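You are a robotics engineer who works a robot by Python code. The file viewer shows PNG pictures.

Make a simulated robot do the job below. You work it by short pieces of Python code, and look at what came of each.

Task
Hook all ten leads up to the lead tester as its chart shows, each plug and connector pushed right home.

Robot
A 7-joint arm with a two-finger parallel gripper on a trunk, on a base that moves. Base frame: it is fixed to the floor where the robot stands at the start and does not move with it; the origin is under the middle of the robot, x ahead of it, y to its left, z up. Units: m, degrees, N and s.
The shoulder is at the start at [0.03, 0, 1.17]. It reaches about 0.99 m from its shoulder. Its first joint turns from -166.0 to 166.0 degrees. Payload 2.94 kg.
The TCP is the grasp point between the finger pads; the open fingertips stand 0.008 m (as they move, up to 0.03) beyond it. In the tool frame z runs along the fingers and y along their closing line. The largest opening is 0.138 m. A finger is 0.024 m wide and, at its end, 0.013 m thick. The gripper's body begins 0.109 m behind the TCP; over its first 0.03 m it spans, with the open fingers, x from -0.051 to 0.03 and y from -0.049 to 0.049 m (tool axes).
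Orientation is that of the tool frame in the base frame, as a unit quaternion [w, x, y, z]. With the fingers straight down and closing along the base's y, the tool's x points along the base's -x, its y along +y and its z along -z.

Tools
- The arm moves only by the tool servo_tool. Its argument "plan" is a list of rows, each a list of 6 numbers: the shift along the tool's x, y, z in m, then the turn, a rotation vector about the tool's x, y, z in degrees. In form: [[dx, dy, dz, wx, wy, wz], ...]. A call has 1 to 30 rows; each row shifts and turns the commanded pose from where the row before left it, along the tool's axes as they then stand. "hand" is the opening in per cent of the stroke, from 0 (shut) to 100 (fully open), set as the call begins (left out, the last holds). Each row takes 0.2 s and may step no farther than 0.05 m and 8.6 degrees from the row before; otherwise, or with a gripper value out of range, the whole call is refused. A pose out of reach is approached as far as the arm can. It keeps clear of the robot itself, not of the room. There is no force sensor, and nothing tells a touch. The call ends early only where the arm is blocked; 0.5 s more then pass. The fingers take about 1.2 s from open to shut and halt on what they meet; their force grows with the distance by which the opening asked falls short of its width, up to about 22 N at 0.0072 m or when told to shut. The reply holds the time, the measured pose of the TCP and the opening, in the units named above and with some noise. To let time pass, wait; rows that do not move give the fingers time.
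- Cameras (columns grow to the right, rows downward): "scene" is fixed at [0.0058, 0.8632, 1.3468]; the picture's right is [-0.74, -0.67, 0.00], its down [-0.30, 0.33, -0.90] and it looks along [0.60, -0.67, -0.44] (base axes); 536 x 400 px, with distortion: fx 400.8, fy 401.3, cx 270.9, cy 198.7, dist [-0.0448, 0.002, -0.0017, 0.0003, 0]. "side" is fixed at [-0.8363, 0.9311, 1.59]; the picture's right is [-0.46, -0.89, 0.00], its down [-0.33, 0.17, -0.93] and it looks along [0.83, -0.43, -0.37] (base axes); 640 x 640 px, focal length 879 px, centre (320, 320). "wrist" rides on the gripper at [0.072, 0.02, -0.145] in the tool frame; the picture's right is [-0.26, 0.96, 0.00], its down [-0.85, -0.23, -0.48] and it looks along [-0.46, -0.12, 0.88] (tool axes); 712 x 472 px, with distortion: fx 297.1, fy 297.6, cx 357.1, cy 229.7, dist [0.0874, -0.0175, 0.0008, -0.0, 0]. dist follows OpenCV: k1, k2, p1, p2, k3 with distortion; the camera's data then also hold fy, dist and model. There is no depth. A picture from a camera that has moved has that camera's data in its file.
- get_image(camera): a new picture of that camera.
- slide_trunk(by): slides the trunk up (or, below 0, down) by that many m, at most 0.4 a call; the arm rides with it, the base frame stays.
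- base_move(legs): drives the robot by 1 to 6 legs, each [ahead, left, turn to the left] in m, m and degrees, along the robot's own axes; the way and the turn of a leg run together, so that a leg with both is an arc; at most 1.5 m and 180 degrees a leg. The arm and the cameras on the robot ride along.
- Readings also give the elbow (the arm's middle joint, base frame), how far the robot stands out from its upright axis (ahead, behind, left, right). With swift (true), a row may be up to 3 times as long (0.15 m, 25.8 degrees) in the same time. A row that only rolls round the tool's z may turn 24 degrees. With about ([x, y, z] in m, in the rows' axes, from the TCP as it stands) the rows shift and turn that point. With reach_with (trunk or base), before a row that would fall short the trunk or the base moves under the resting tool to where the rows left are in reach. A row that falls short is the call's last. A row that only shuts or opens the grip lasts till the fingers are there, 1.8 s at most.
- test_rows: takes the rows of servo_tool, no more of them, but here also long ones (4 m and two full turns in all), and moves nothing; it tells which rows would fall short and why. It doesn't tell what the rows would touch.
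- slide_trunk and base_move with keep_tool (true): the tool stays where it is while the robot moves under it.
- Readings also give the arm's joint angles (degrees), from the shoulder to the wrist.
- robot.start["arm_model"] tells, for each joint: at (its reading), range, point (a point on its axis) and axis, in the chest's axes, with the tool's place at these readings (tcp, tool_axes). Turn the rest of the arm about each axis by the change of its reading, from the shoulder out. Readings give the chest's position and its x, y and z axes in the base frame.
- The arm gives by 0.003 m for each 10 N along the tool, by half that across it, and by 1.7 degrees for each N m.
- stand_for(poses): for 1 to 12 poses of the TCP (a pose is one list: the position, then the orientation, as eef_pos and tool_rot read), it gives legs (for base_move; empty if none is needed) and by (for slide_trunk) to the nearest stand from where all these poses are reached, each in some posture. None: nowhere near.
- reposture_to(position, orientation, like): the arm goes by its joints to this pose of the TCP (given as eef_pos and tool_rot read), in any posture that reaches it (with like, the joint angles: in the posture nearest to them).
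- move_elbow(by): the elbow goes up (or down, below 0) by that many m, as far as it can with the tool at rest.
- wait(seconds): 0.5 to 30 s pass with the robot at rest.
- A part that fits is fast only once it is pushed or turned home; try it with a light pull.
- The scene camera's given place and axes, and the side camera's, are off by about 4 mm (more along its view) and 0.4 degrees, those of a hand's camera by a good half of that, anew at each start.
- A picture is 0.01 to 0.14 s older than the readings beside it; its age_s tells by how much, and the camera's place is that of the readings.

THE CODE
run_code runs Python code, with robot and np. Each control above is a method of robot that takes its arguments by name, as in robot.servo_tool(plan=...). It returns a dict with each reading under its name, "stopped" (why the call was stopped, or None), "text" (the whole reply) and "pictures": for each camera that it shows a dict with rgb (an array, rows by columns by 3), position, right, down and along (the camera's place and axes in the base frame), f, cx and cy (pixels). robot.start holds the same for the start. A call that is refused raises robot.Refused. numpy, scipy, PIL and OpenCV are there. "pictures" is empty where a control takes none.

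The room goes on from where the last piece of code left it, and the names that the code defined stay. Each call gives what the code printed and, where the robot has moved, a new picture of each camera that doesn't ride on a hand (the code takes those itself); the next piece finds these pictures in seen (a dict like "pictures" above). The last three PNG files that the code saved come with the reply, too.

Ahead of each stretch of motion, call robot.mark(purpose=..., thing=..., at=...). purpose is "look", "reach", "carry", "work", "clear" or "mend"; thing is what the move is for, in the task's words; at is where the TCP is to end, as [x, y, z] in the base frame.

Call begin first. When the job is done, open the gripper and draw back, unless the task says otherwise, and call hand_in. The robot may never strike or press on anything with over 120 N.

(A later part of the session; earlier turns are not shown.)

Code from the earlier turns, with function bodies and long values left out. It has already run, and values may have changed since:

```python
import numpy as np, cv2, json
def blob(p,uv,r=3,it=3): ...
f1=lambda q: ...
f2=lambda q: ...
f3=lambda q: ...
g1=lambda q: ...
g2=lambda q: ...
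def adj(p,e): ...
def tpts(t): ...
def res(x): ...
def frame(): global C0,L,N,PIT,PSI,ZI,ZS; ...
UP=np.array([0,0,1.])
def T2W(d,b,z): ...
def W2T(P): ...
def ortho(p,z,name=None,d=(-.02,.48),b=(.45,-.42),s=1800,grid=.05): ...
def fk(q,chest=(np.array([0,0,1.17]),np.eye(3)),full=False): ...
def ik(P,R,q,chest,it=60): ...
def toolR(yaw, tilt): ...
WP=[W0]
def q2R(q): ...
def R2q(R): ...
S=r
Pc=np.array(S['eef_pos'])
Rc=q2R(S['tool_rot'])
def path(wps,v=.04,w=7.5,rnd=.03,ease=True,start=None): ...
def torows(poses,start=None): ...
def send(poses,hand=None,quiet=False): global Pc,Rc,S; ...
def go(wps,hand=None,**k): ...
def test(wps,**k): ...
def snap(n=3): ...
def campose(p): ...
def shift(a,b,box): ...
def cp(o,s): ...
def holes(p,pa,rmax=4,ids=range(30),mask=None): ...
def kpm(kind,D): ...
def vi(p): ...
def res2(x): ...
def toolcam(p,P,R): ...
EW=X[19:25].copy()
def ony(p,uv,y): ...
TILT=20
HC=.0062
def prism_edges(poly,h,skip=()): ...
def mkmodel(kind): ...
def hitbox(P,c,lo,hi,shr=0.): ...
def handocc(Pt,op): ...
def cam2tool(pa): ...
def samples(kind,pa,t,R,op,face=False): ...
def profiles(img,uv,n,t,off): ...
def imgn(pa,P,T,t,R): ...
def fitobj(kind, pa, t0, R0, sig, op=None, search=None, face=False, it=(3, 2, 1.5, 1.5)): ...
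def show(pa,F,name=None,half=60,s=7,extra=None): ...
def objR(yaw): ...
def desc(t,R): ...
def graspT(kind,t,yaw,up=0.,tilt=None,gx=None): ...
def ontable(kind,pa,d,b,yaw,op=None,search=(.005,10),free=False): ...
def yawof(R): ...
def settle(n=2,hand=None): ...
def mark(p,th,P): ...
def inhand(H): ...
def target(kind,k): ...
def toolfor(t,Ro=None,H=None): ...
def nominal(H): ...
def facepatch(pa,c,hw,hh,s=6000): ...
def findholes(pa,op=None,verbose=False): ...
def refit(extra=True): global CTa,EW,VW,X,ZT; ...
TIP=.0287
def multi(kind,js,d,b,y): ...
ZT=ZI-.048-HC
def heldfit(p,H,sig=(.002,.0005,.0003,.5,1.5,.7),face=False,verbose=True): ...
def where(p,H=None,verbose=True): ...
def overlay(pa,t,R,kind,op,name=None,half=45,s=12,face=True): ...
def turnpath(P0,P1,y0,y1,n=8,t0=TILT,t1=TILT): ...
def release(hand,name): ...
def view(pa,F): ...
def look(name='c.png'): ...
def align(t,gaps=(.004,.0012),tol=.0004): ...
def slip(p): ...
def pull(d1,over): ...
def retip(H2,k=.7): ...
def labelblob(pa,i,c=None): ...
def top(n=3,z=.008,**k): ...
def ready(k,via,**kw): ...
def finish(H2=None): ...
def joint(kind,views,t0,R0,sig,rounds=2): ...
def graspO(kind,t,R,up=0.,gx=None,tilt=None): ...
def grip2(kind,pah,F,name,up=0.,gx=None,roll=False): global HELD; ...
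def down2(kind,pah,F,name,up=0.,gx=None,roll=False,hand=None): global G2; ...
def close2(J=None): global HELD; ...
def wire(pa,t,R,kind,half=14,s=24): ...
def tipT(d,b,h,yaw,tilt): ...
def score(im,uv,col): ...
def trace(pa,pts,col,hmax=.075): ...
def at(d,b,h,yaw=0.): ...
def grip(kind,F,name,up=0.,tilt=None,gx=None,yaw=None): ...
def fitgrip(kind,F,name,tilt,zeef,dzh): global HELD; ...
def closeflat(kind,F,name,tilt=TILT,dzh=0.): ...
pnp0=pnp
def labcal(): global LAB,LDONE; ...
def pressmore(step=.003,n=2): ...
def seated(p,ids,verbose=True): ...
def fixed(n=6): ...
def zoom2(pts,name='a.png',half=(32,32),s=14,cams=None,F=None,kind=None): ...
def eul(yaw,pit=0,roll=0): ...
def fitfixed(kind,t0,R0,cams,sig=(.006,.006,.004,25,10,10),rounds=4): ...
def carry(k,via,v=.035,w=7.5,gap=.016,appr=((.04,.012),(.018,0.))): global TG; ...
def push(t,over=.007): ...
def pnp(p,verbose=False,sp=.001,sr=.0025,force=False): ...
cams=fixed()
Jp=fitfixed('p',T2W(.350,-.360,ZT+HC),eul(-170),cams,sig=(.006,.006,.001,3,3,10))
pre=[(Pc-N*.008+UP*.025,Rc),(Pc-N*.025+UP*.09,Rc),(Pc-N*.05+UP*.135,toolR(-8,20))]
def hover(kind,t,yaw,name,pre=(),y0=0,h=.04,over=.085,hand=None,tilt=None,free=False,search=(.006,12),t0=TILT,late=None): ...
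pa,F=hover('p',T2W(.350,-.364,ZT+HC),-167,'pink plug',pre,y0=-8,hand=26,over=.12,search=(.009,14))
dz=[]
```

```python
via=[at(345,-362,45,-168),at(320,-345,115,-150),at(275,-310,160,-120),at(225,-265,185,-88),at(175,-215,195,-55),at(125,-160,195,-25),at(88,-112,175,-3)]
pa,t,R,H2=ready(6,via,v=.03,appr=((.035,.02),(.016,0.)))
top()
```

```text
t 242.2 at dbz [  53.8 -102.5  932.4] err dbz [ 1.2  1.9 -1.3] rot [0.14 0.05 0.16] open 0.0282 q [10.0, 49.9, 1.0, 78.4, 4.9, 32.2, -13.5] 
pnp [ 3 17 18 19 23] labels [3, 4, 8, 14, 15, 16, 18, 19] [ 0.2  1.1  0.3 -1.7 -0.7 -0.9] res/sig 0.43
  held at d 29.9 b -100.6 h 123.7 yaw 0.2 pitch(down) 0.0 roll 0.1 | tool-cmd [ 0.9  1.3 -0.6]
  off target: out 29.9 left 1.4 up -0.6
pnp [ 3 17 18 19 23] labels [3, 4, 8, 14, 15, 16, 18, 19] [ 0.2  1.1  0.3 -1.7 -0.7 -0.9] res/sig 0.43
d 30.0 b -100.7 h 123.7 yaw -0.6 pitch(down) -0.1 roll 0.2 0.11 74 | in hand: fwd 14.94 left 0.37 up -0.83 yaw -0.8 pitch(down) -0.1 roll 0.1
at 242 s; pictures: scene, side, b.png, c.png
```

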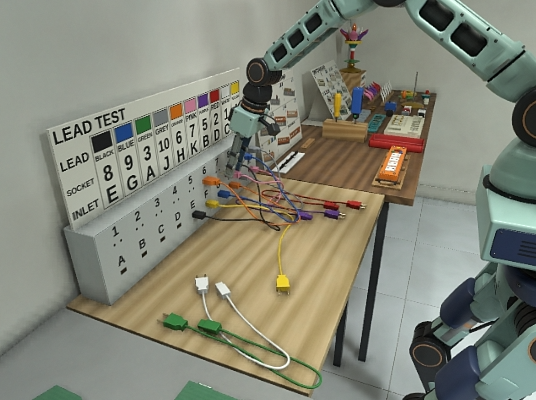

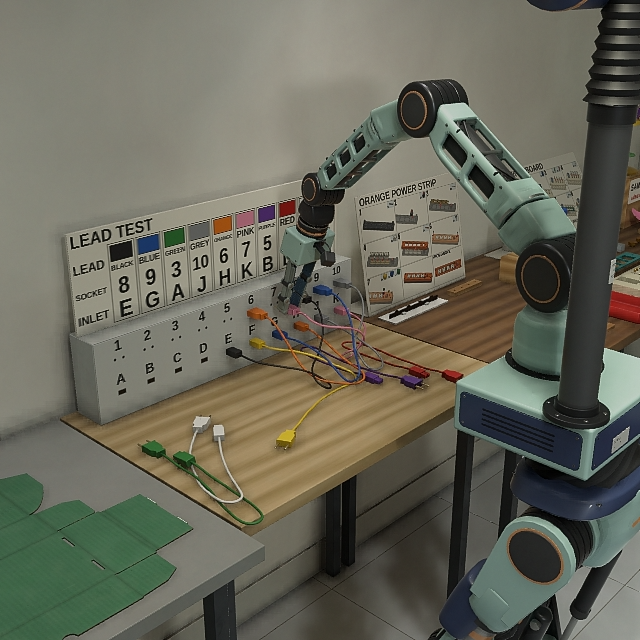

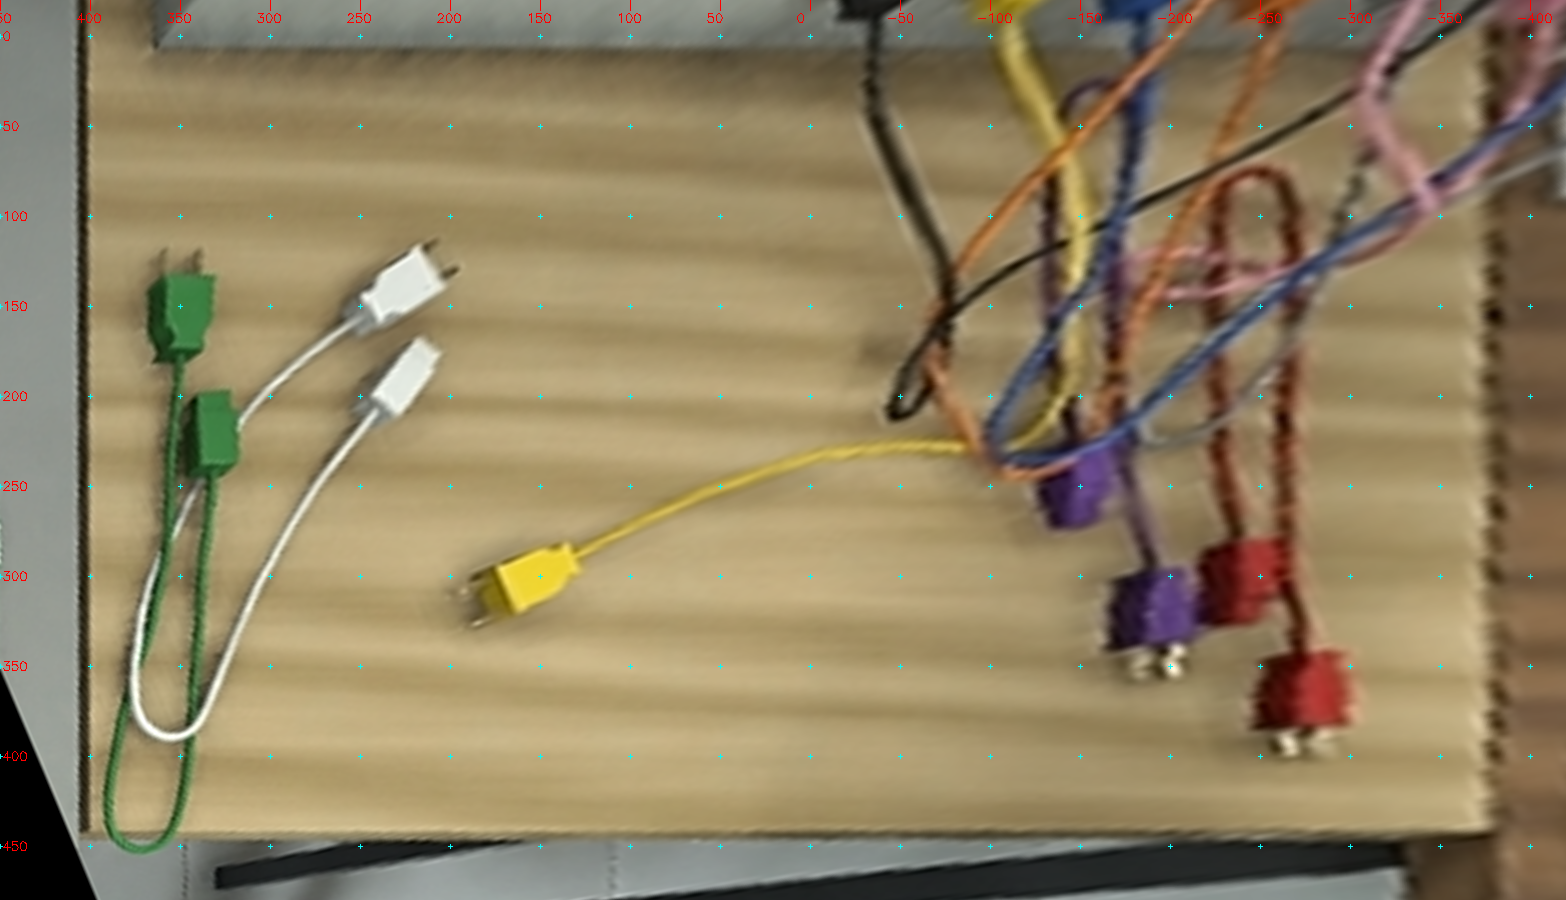

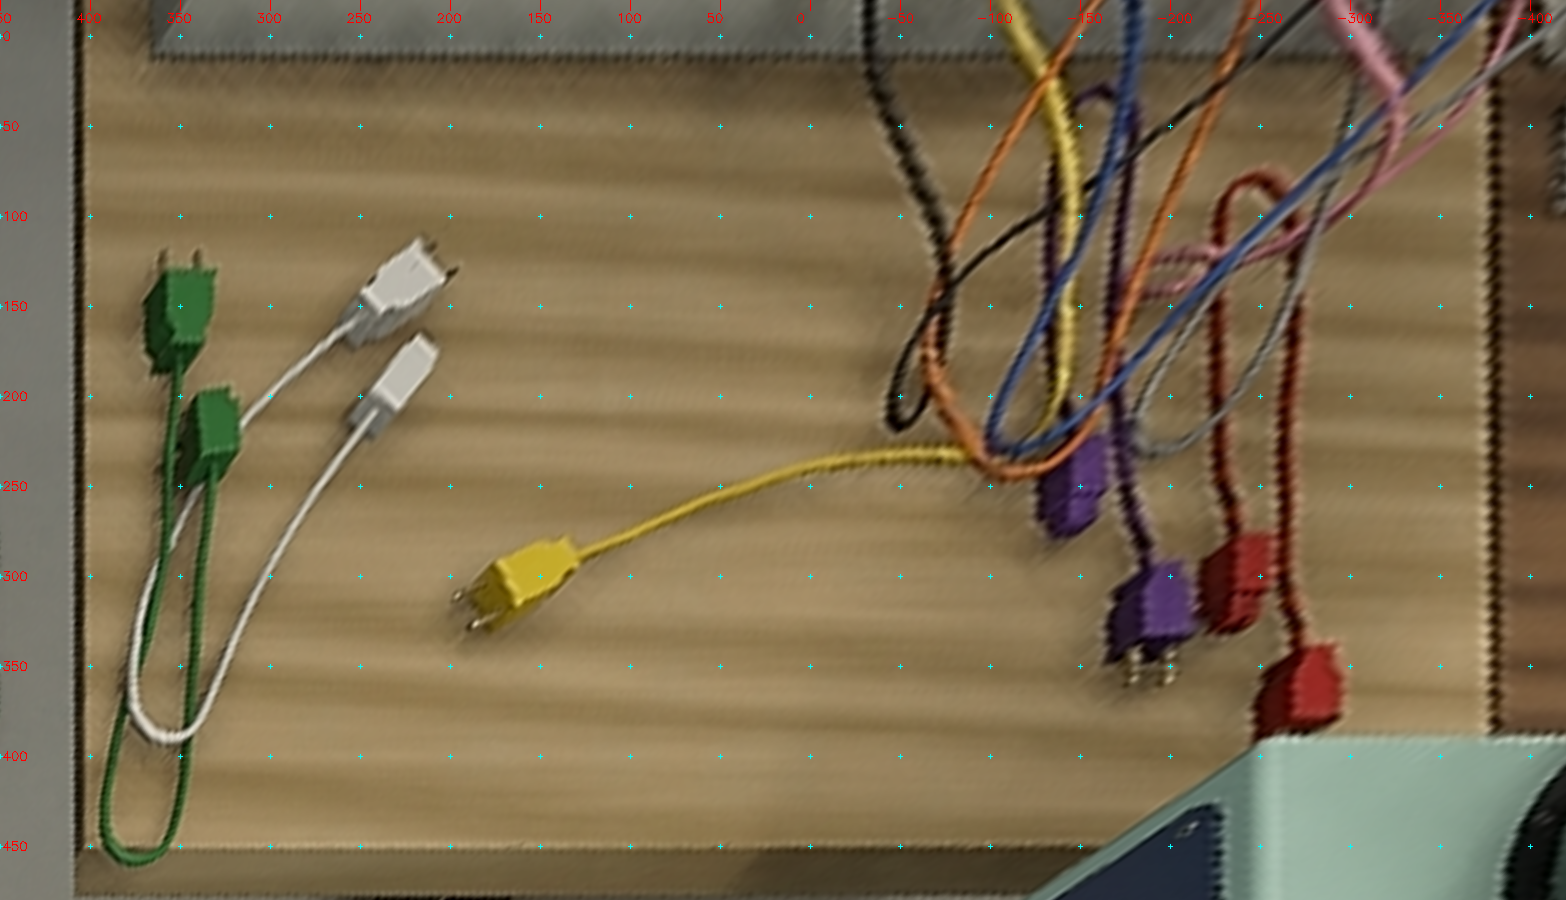

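```python
ok,t=finish(H2)
```

```text
in hand: fwd 14.94 left 0.18 up -0.83 yaw 0.0 pitch(down) 0.0 roll 0.0
pnp [ 3 17 18 19 23] labels [3, 4, 8, 14, 15, 16, 18, 19] [-1.   0.1  0.4 -1.  -0.6  0.5] res/sig 0.49
  held at d 21.8 b -103.2 h 123.5 yaw 0.2 pitch(down) 0.0 roll 0.1 | tool-cmd [ 0.7  0.1 -1.3]
  off target: out 21.8 left -1.2 up -0.7
pnp [ 3 17 18 19] labels [3, 4, 8, 14, 15, 16, 18, 19] [-1.1  0.9  0.3 -0.2  0.2  0.3] res/sig 0.48
  held at d 20.0 b -102.4 h 124.5 yaw 0.2 pitch(down) 0.1 roll 0.1 | tool-cmd [ 0.8 -0.4 -1.1]
  off target: out 20.0 left -0.4 up 0.2
pnp [ 3 18 19] labels [4, 8, 14, 15, 16, 18, 19] [-0.6  0.4 -0.5  1.   0.4  1.4] res/sig 0.38
  held at d 16.8 b -102.0 h 123.7 yaw 0.1 pitch(down) 0.4 roll 0.1 | tool-cmd [ 3.4 -0.4 -1.5]
  off target: out 16.8 left 0.0 up -0.5
  slip px [ 0.01 -0.18]
pnp [ 3 18 19] labels [4, 8, 14, 15, 16, 18, 19] [ 0.8  0.1  0.7 -0.9 -0.1 -0.1] res/sig 0.43
  held at d -0.1 b -102.3 h 124.5 yaw 0.0 pitch(down) 0.9 roll -0.2 | tool-cmd [ 7.3 -0.5 -0.5]
  off target: out -0.1 left -0.3 up 0.2
  slip px [-1.37 -0.28] lag 6.9
NOT HOME?
at 247 s; pictures: scene, side, c.png
```

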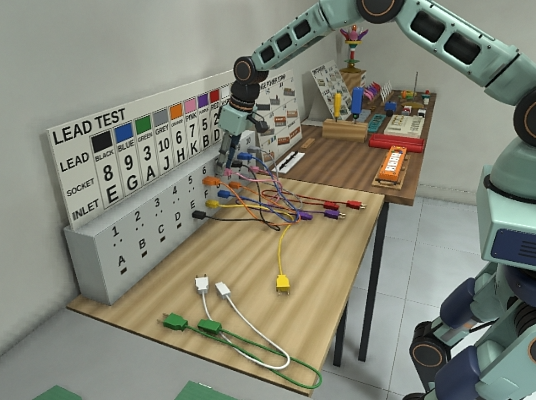

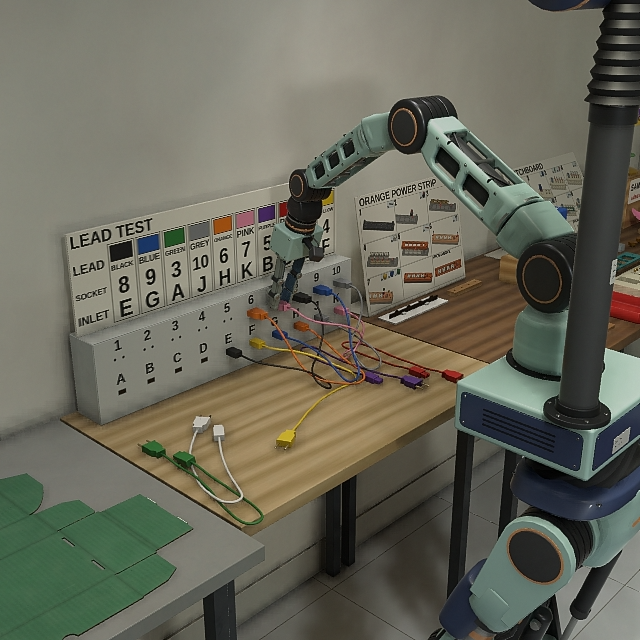

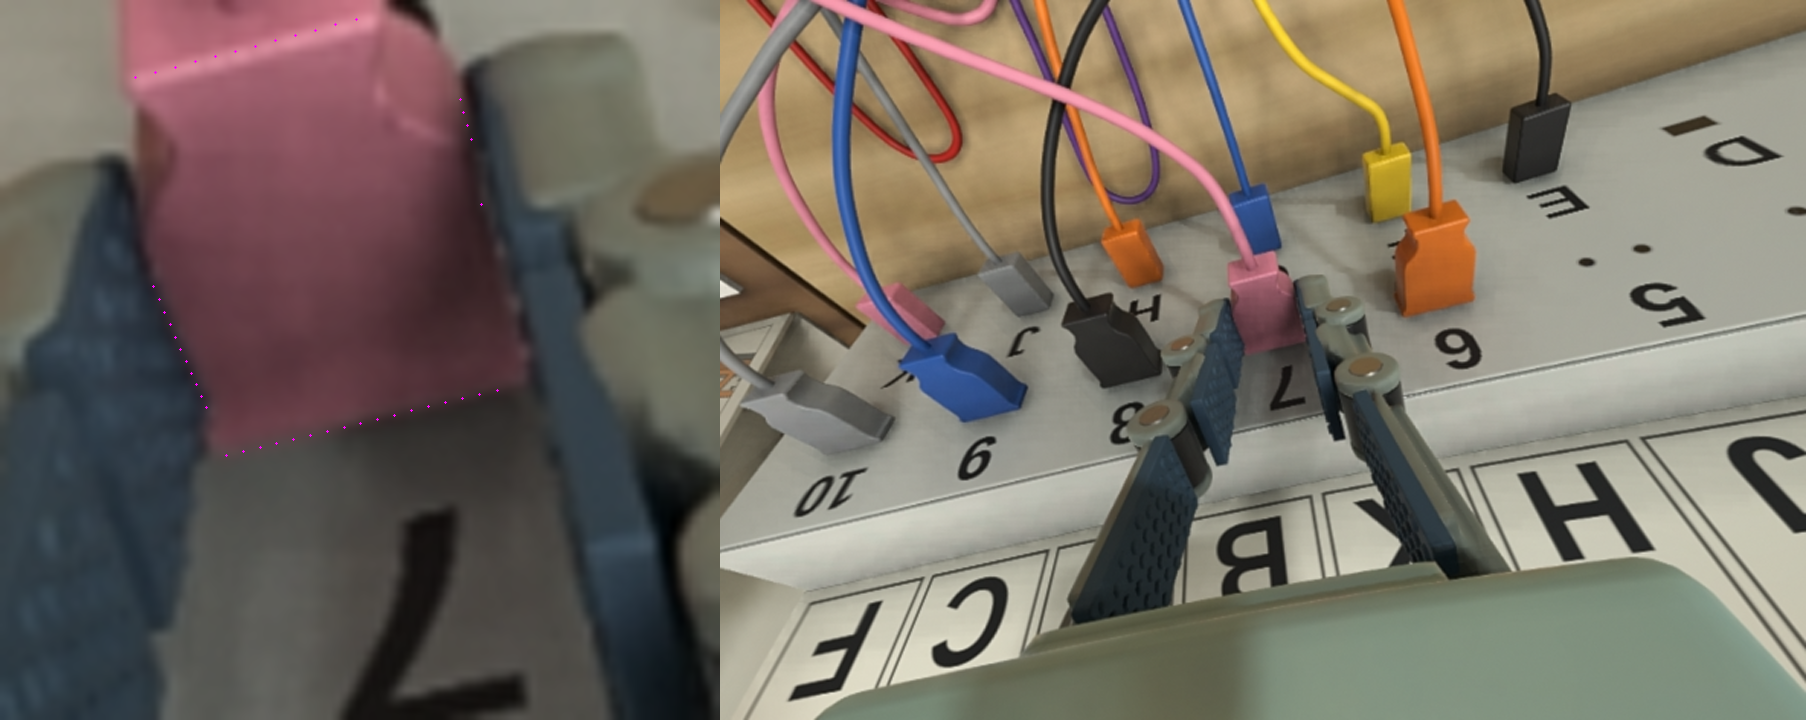

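```python
heldfit(WP[-1],HELD,(.002,.0007,.0002,.5,1.5,1.),face=True)
ok,t=pull(-.0001,.007)
heldfit(WP[-1],HELD,(.002,.0007,.0002,.5,1.5,1.),face=True)
cams=fixed()
Jw=fitfixed('c',T2W(.183,.219,ZT+HC),eul(-40),cams,sig=(.006,.006,.001,5,5,10));print('white c',desc(Jw['t'],Jw['R']))
Jw2=fitfixed('p',T2W(.132,.216,ZT+HC),eul(-48),cams,sig=(.006,.006,.001,5,5,10));print('white p',desc(Jw2['t'],Jw2['R']))
Jg=fitfixed('c',T2W(.213,.333,ZT+HC+.002),eul(-3,5),cams,sig=(.006,.006,.002,8,8,10));print('green c',desc(Jg['t'],Jg['R']))
Jg2=fitfixed('p',T2W(.138,.348,ZT+HC),eul(0),cams,sig=(.006,.006,.001,5,5,10));print('green p',desc(Jg2['t'],Jg2['R']))
zoom2(T2W(.27,.30,ZT+.01),'a.png',half=(85,95),s=5,cams=cams,F=Jg,kind='c');None
```

```text
pnp [ 3 18 19] labels [4, 8, 14, 15, 16, 18, 19] [ 0.8  0.1  0.7 -0.9 -0.1 -0.1] res/sig 0.43
d 0.3 b -102.0 h 124.5 yaw -0.4 pitch(down) 3.2 roll -0.2 0.11 49 | in hand: fwd 14.53 left 0.48 up -0.82 yaw -0.5 pitch(down) 2.3 roll 0.0
pnp [ 3 18 19] labels [4, 8, 14, 15, 16, 18, 19] [ 0.6  0.4 -0.4  0.3  0.7 -0.5] res/sig 0.41
  held at d -0.1 b -102.3 h 124.3 yaw 0.0 pitch(down) -0.2 roll -0.2 | tool-cmd [-0.9 -0.5 -1.2]
  off target: out -0.1 left -0.3 up 0.0
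  pull: moved -0.03 slip [-1.01 -0.39]
HOLDS
pnp [ 3 18 19] labels [4, 8, 14, 15, 16, 18, 19] [ 0.6  0.4 -0.4  0.3  0.7 -0.5] res/sig 0.41
d 0.3 b -102.0 h 124.3 yaw -0.4 pitch(down) 2.1 roll -0.2 0.09 49 | in hand: fwd 14.54 left 0.50 up -0.82 yaw -0.5 pitch(down) 2.3 roll 0.0
white c d 183.6 b 222.2 h 7.0 yaw -37.8 pitch(down) -0.8 roll -1.2
white p d 131.6 b 215.9 h 6.8 yaw -54.1 pitch(down) -0.3 roll -0.0
green c d 211.0 b 333.0 h 7.1 yaw -2.7 pitch(down) 4.5 roll -8.9
green p d 135.3 b 348.4 h 5.7 yaw -0.1 pitch(down) 0.3 roll 0.2
at 248 s; pictures: scene, side, c.png, a.png
```

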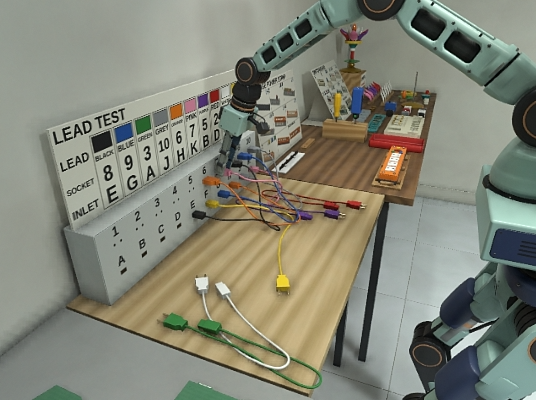

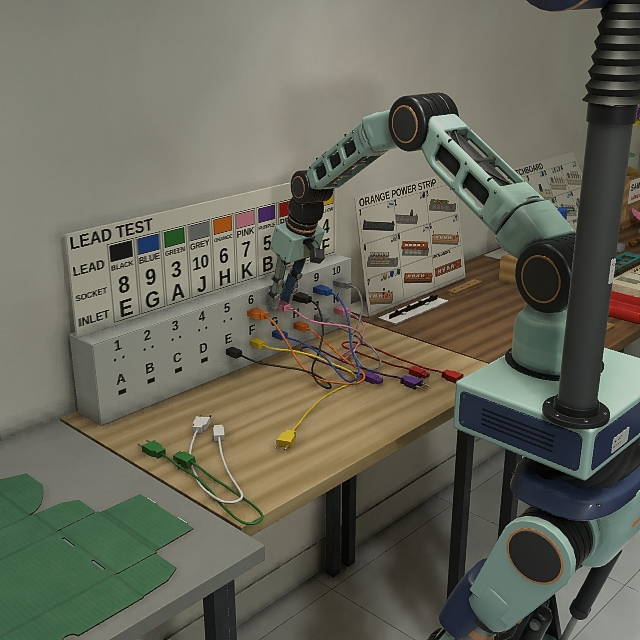

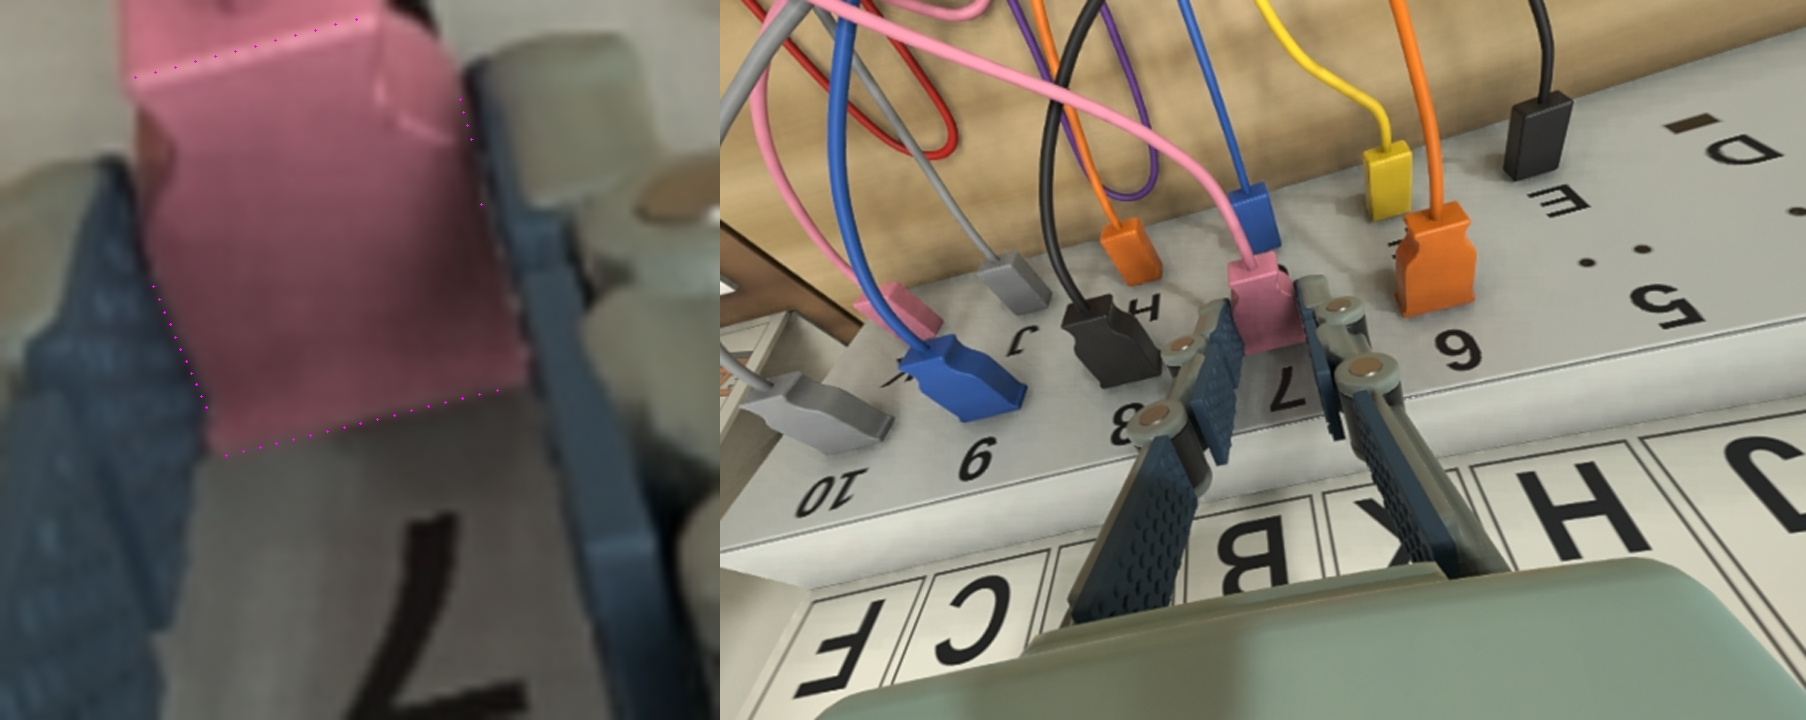

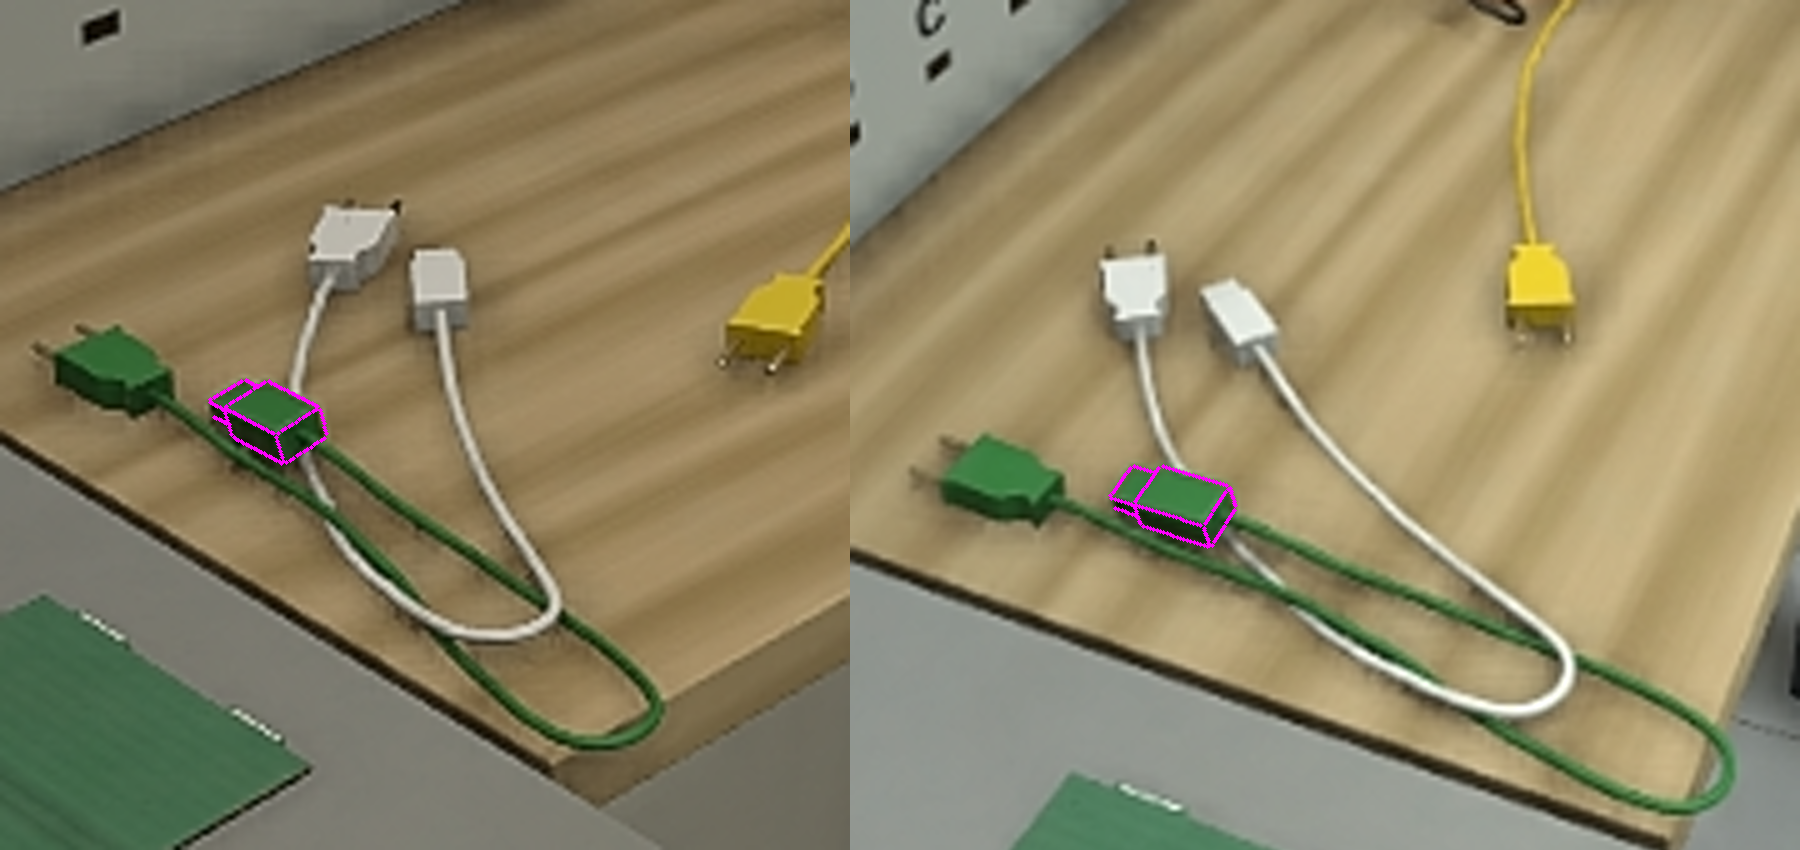

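```python
pre=release(26,'pink plug')
pre=pre+[(T2W(.13,.03,.985),toolR(0,20))]
pa,F=hover('c',T2W(.211,.333,ZT+HC),-3,'green connector',pre,hand=19,over=.10,free=True,search=(.006,8))
labcal()
```

```text
t 252.0 at dbz [237.3 334.4 852.4] err dbz [ 0.2 -0.7 -3.7] rot [-0.16  0.22  0.04] open 0.0255 q [-53.6, 52.5, -18.2, 94.1, 0.0, 21.0, 46.7] 
green connector d 210.7 b 334.1 h 7.0 yaw -2.2 pitch(down) 4.7 roll -9.0 0.14 108 holes 2
proud -0.3497608508464763 px rms 0.077 {0: 2, 1: 2, 2: 12, 3: 25, 4: 24, 5: 22, 6: 37, 7: 38, 8: 27, 9: 19, 10: 1, 11: 3, 12: 2, 13: 8, 14: 12, 15: 17, 16: 11, 17: 19, 18: 15, 19: 12}
at 252 s; pictures: scene, side, a.png
```

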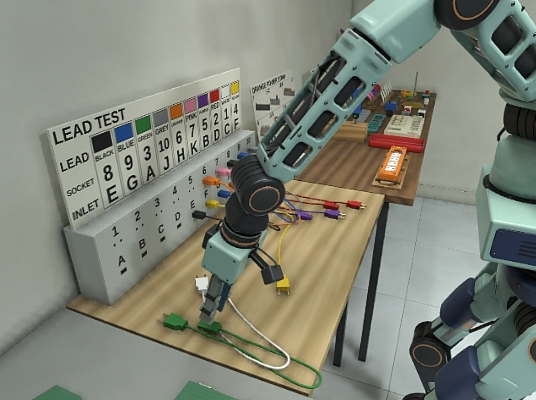

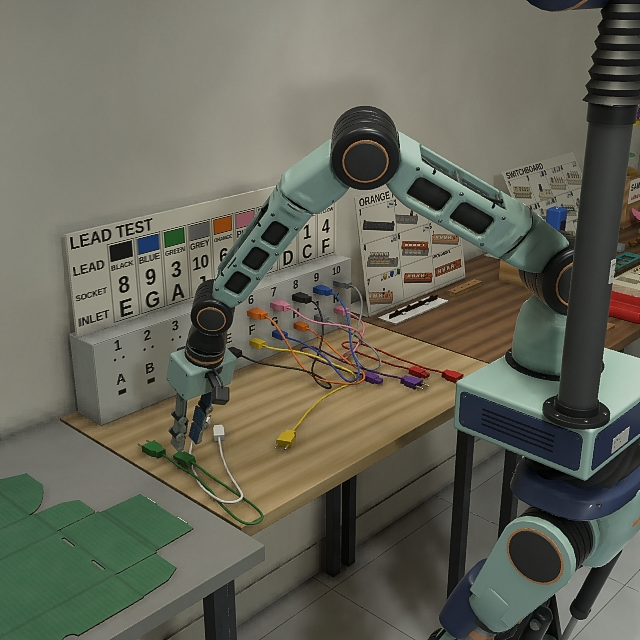

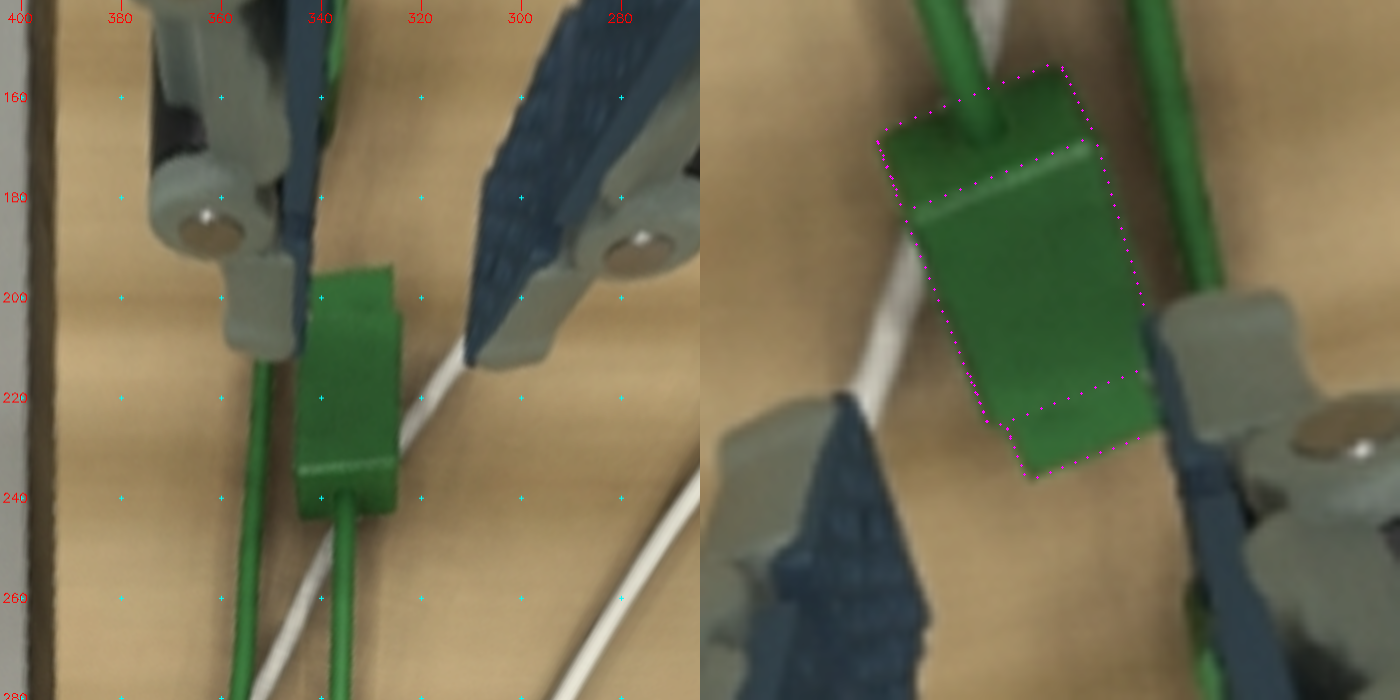

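```python
J,F1=down2('c',pa,F,'green connector',up=.0028,roll=True)
pa=pnp(WP[-1])[0];pt,Rt=cam2tool(pa)
for s in(1,-1):print('finger low corner h',[round(((pt+Rt@[.012,s*y,TIP])[2]-ZT)*1000,1) for y in(.013,.019,.025)])
```

```text
pnp [] labels [5, 6] [-0.1  0.2  0.   0.3 -0.7  0.2] res/sig 0.26
this view d 212.0 b 334.2 h 8.2 yaw -2.7 pitch(down) 4.8 roll -8.7 0.17
two views d 211.8 b 334.2 h 8.1 yaw -2.5 pitch(down) 4.9 roll -9.0
in hand: fwd 16.54 left -0.39 up -0.65 yaw -0.2 pitch(down) 0.2 roll 0.0
finger low corner h [np.float64(4.9), np.float64(4.0), np.float64(3.0)]
finger low corner h [np.float64(9.0), np.float64(9.9), np.float64(10.9)]
at 254 s; pictures: scene, side, b.png
```

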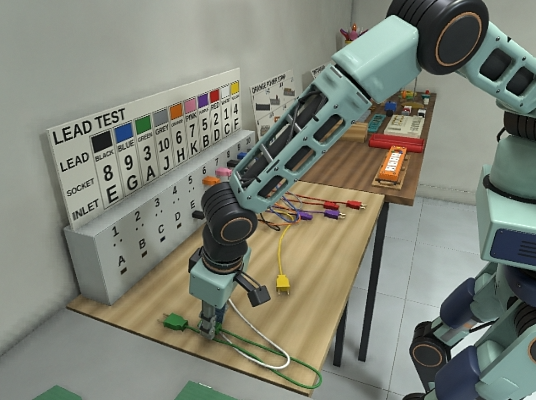

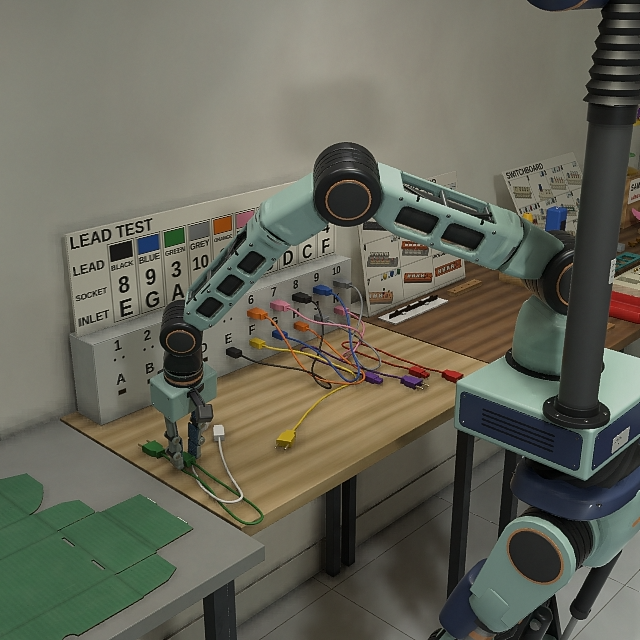

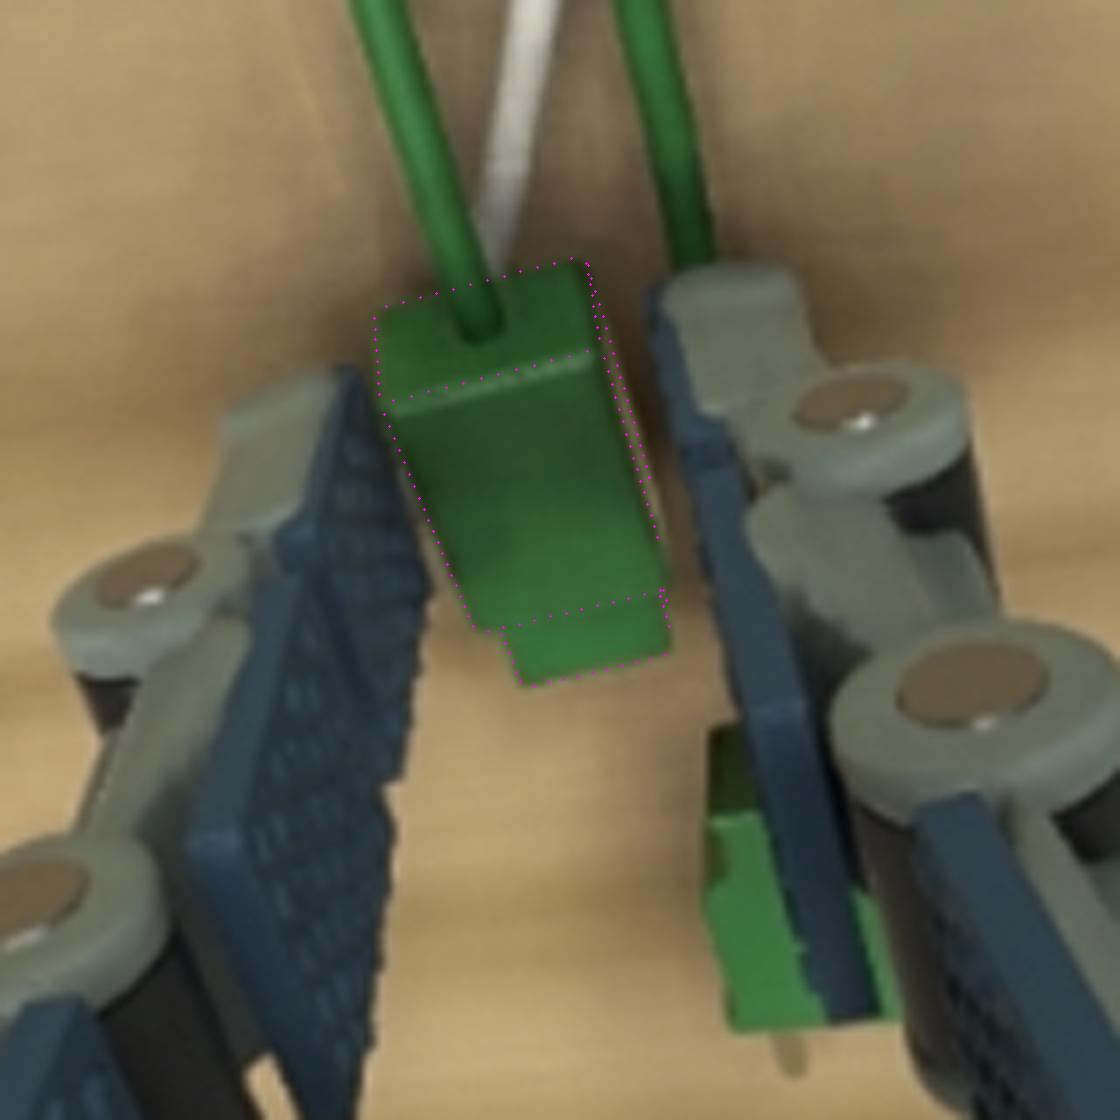

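```python
v=J['t']-pa['position'];J1=dict(J,t=J['t']+v*(.0004/abs(v[2])))
pa,F2=close2(J1);print(S['opening'])
```

```text
t 254.3 at dbz [234.7 340.5 819.7] err dbz [ 0.3  0.2 -3.4] rot [-0.    0.16 -0.16] open 0.0205 q [-54.4, 61.2, -18.7, 81.0, -1.3, 35.1, 47.0] 
pnp [] labels [5, 6] [-0.1  0.4 -0.2  1.  -0.3  0.1] res/sig 0.24
free [-0.94  0.07  0.83 -0.03  0.32 -0.18]
gripped d 210.8 b 335.1 h 7.6 yaw -2.8 pitch(down) 5.3 roll -9.1 0.4 74 in hand: fwd 17.94 left 0.14 up -0.28 yaw -0.4 pitch(down) 0.6 roll -0.0
0.0205
at 254 s; pictures: scene, side, b.png
```

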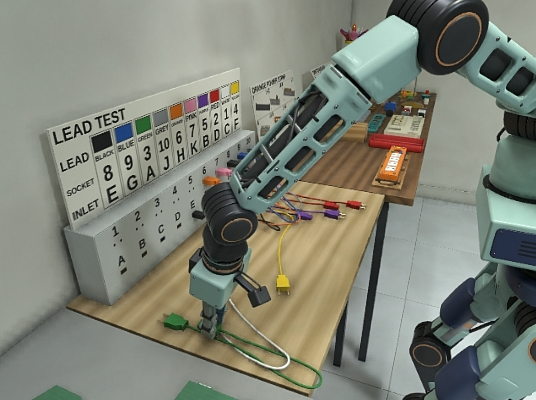

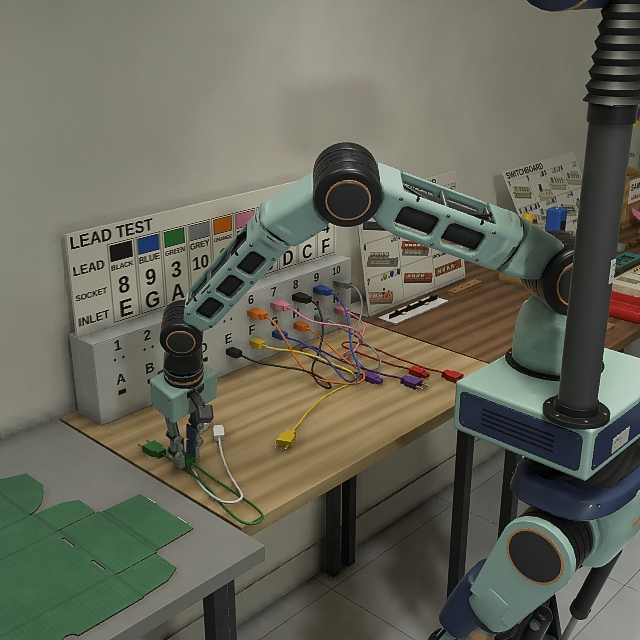

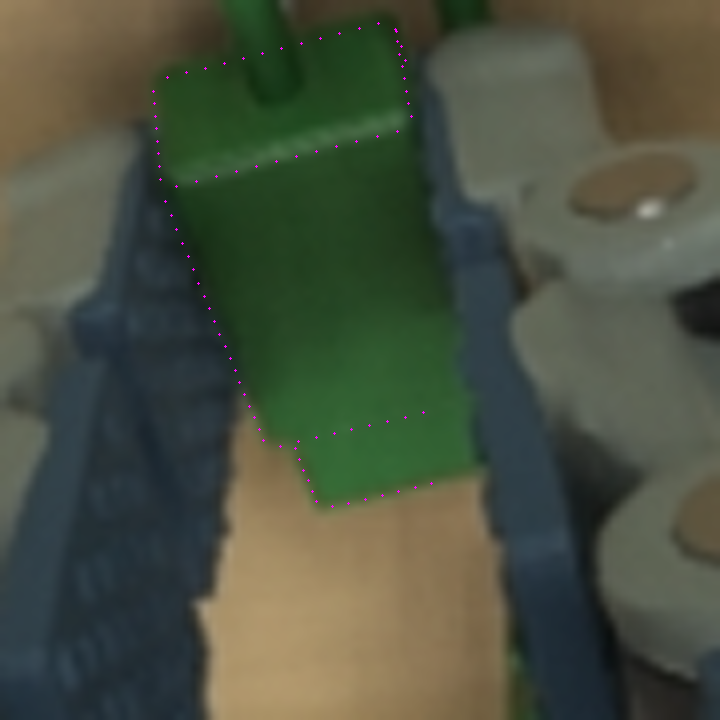

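```python
HELD['t']=HELD['t']+nominal(HELD)['R']@[-.0005,0,-.0002]
P1,R1=at(208,333,40,-2)
pa,t,R,H2=ready(0,[(P1,R1),at(175,322,105,0),at(115,310,105,0)],v=.03)
cams=zoom2(T2W(.2,.28,ZT+.01),'a.png',half=(100,110),s=4)
```

```text
t 257.2 at dbz [ 50.7 305.9 861.7] err dbz [ 4.2  1.1 -2.4] rot [-0.03  0.02 -0.1 ] open 0.0199 q [-33.2, 68.9, -11.1, 53.8, 0.0, 39.9, 30.8] 
pnp [ 2  3 10 11 14 15 16 17] labels [] [-0.9 -0.5 -0.1  1.4 -2.2  0.5] res/sig 0.57
  held at d 26.3 b 307.1 h 52.1 yaw -0.1 pitch(down) -0.0 roll -0.1 | tool-cmd [ 3.1  1.2 -2.1]
  off target: out 26.3 left 1.1 up -2.1
pnp [ 2  3 10 11 14 15 16 17] labels [] [-0.9 -0.5 -0.1  1.4 -2.2  0.5] res/sig 0.57
d 25.7 b 307.0 h 52.2 yaw -0.9 pitch(down) -0.2 roll -0.1 0.21 80 | in hand: fwd 18.09 left 0.03 up -0.44 yaw -0.8 pitch(down) 0.4 roll -0.1
at 257 s; pictures: scene, side, c.png, a.png
```

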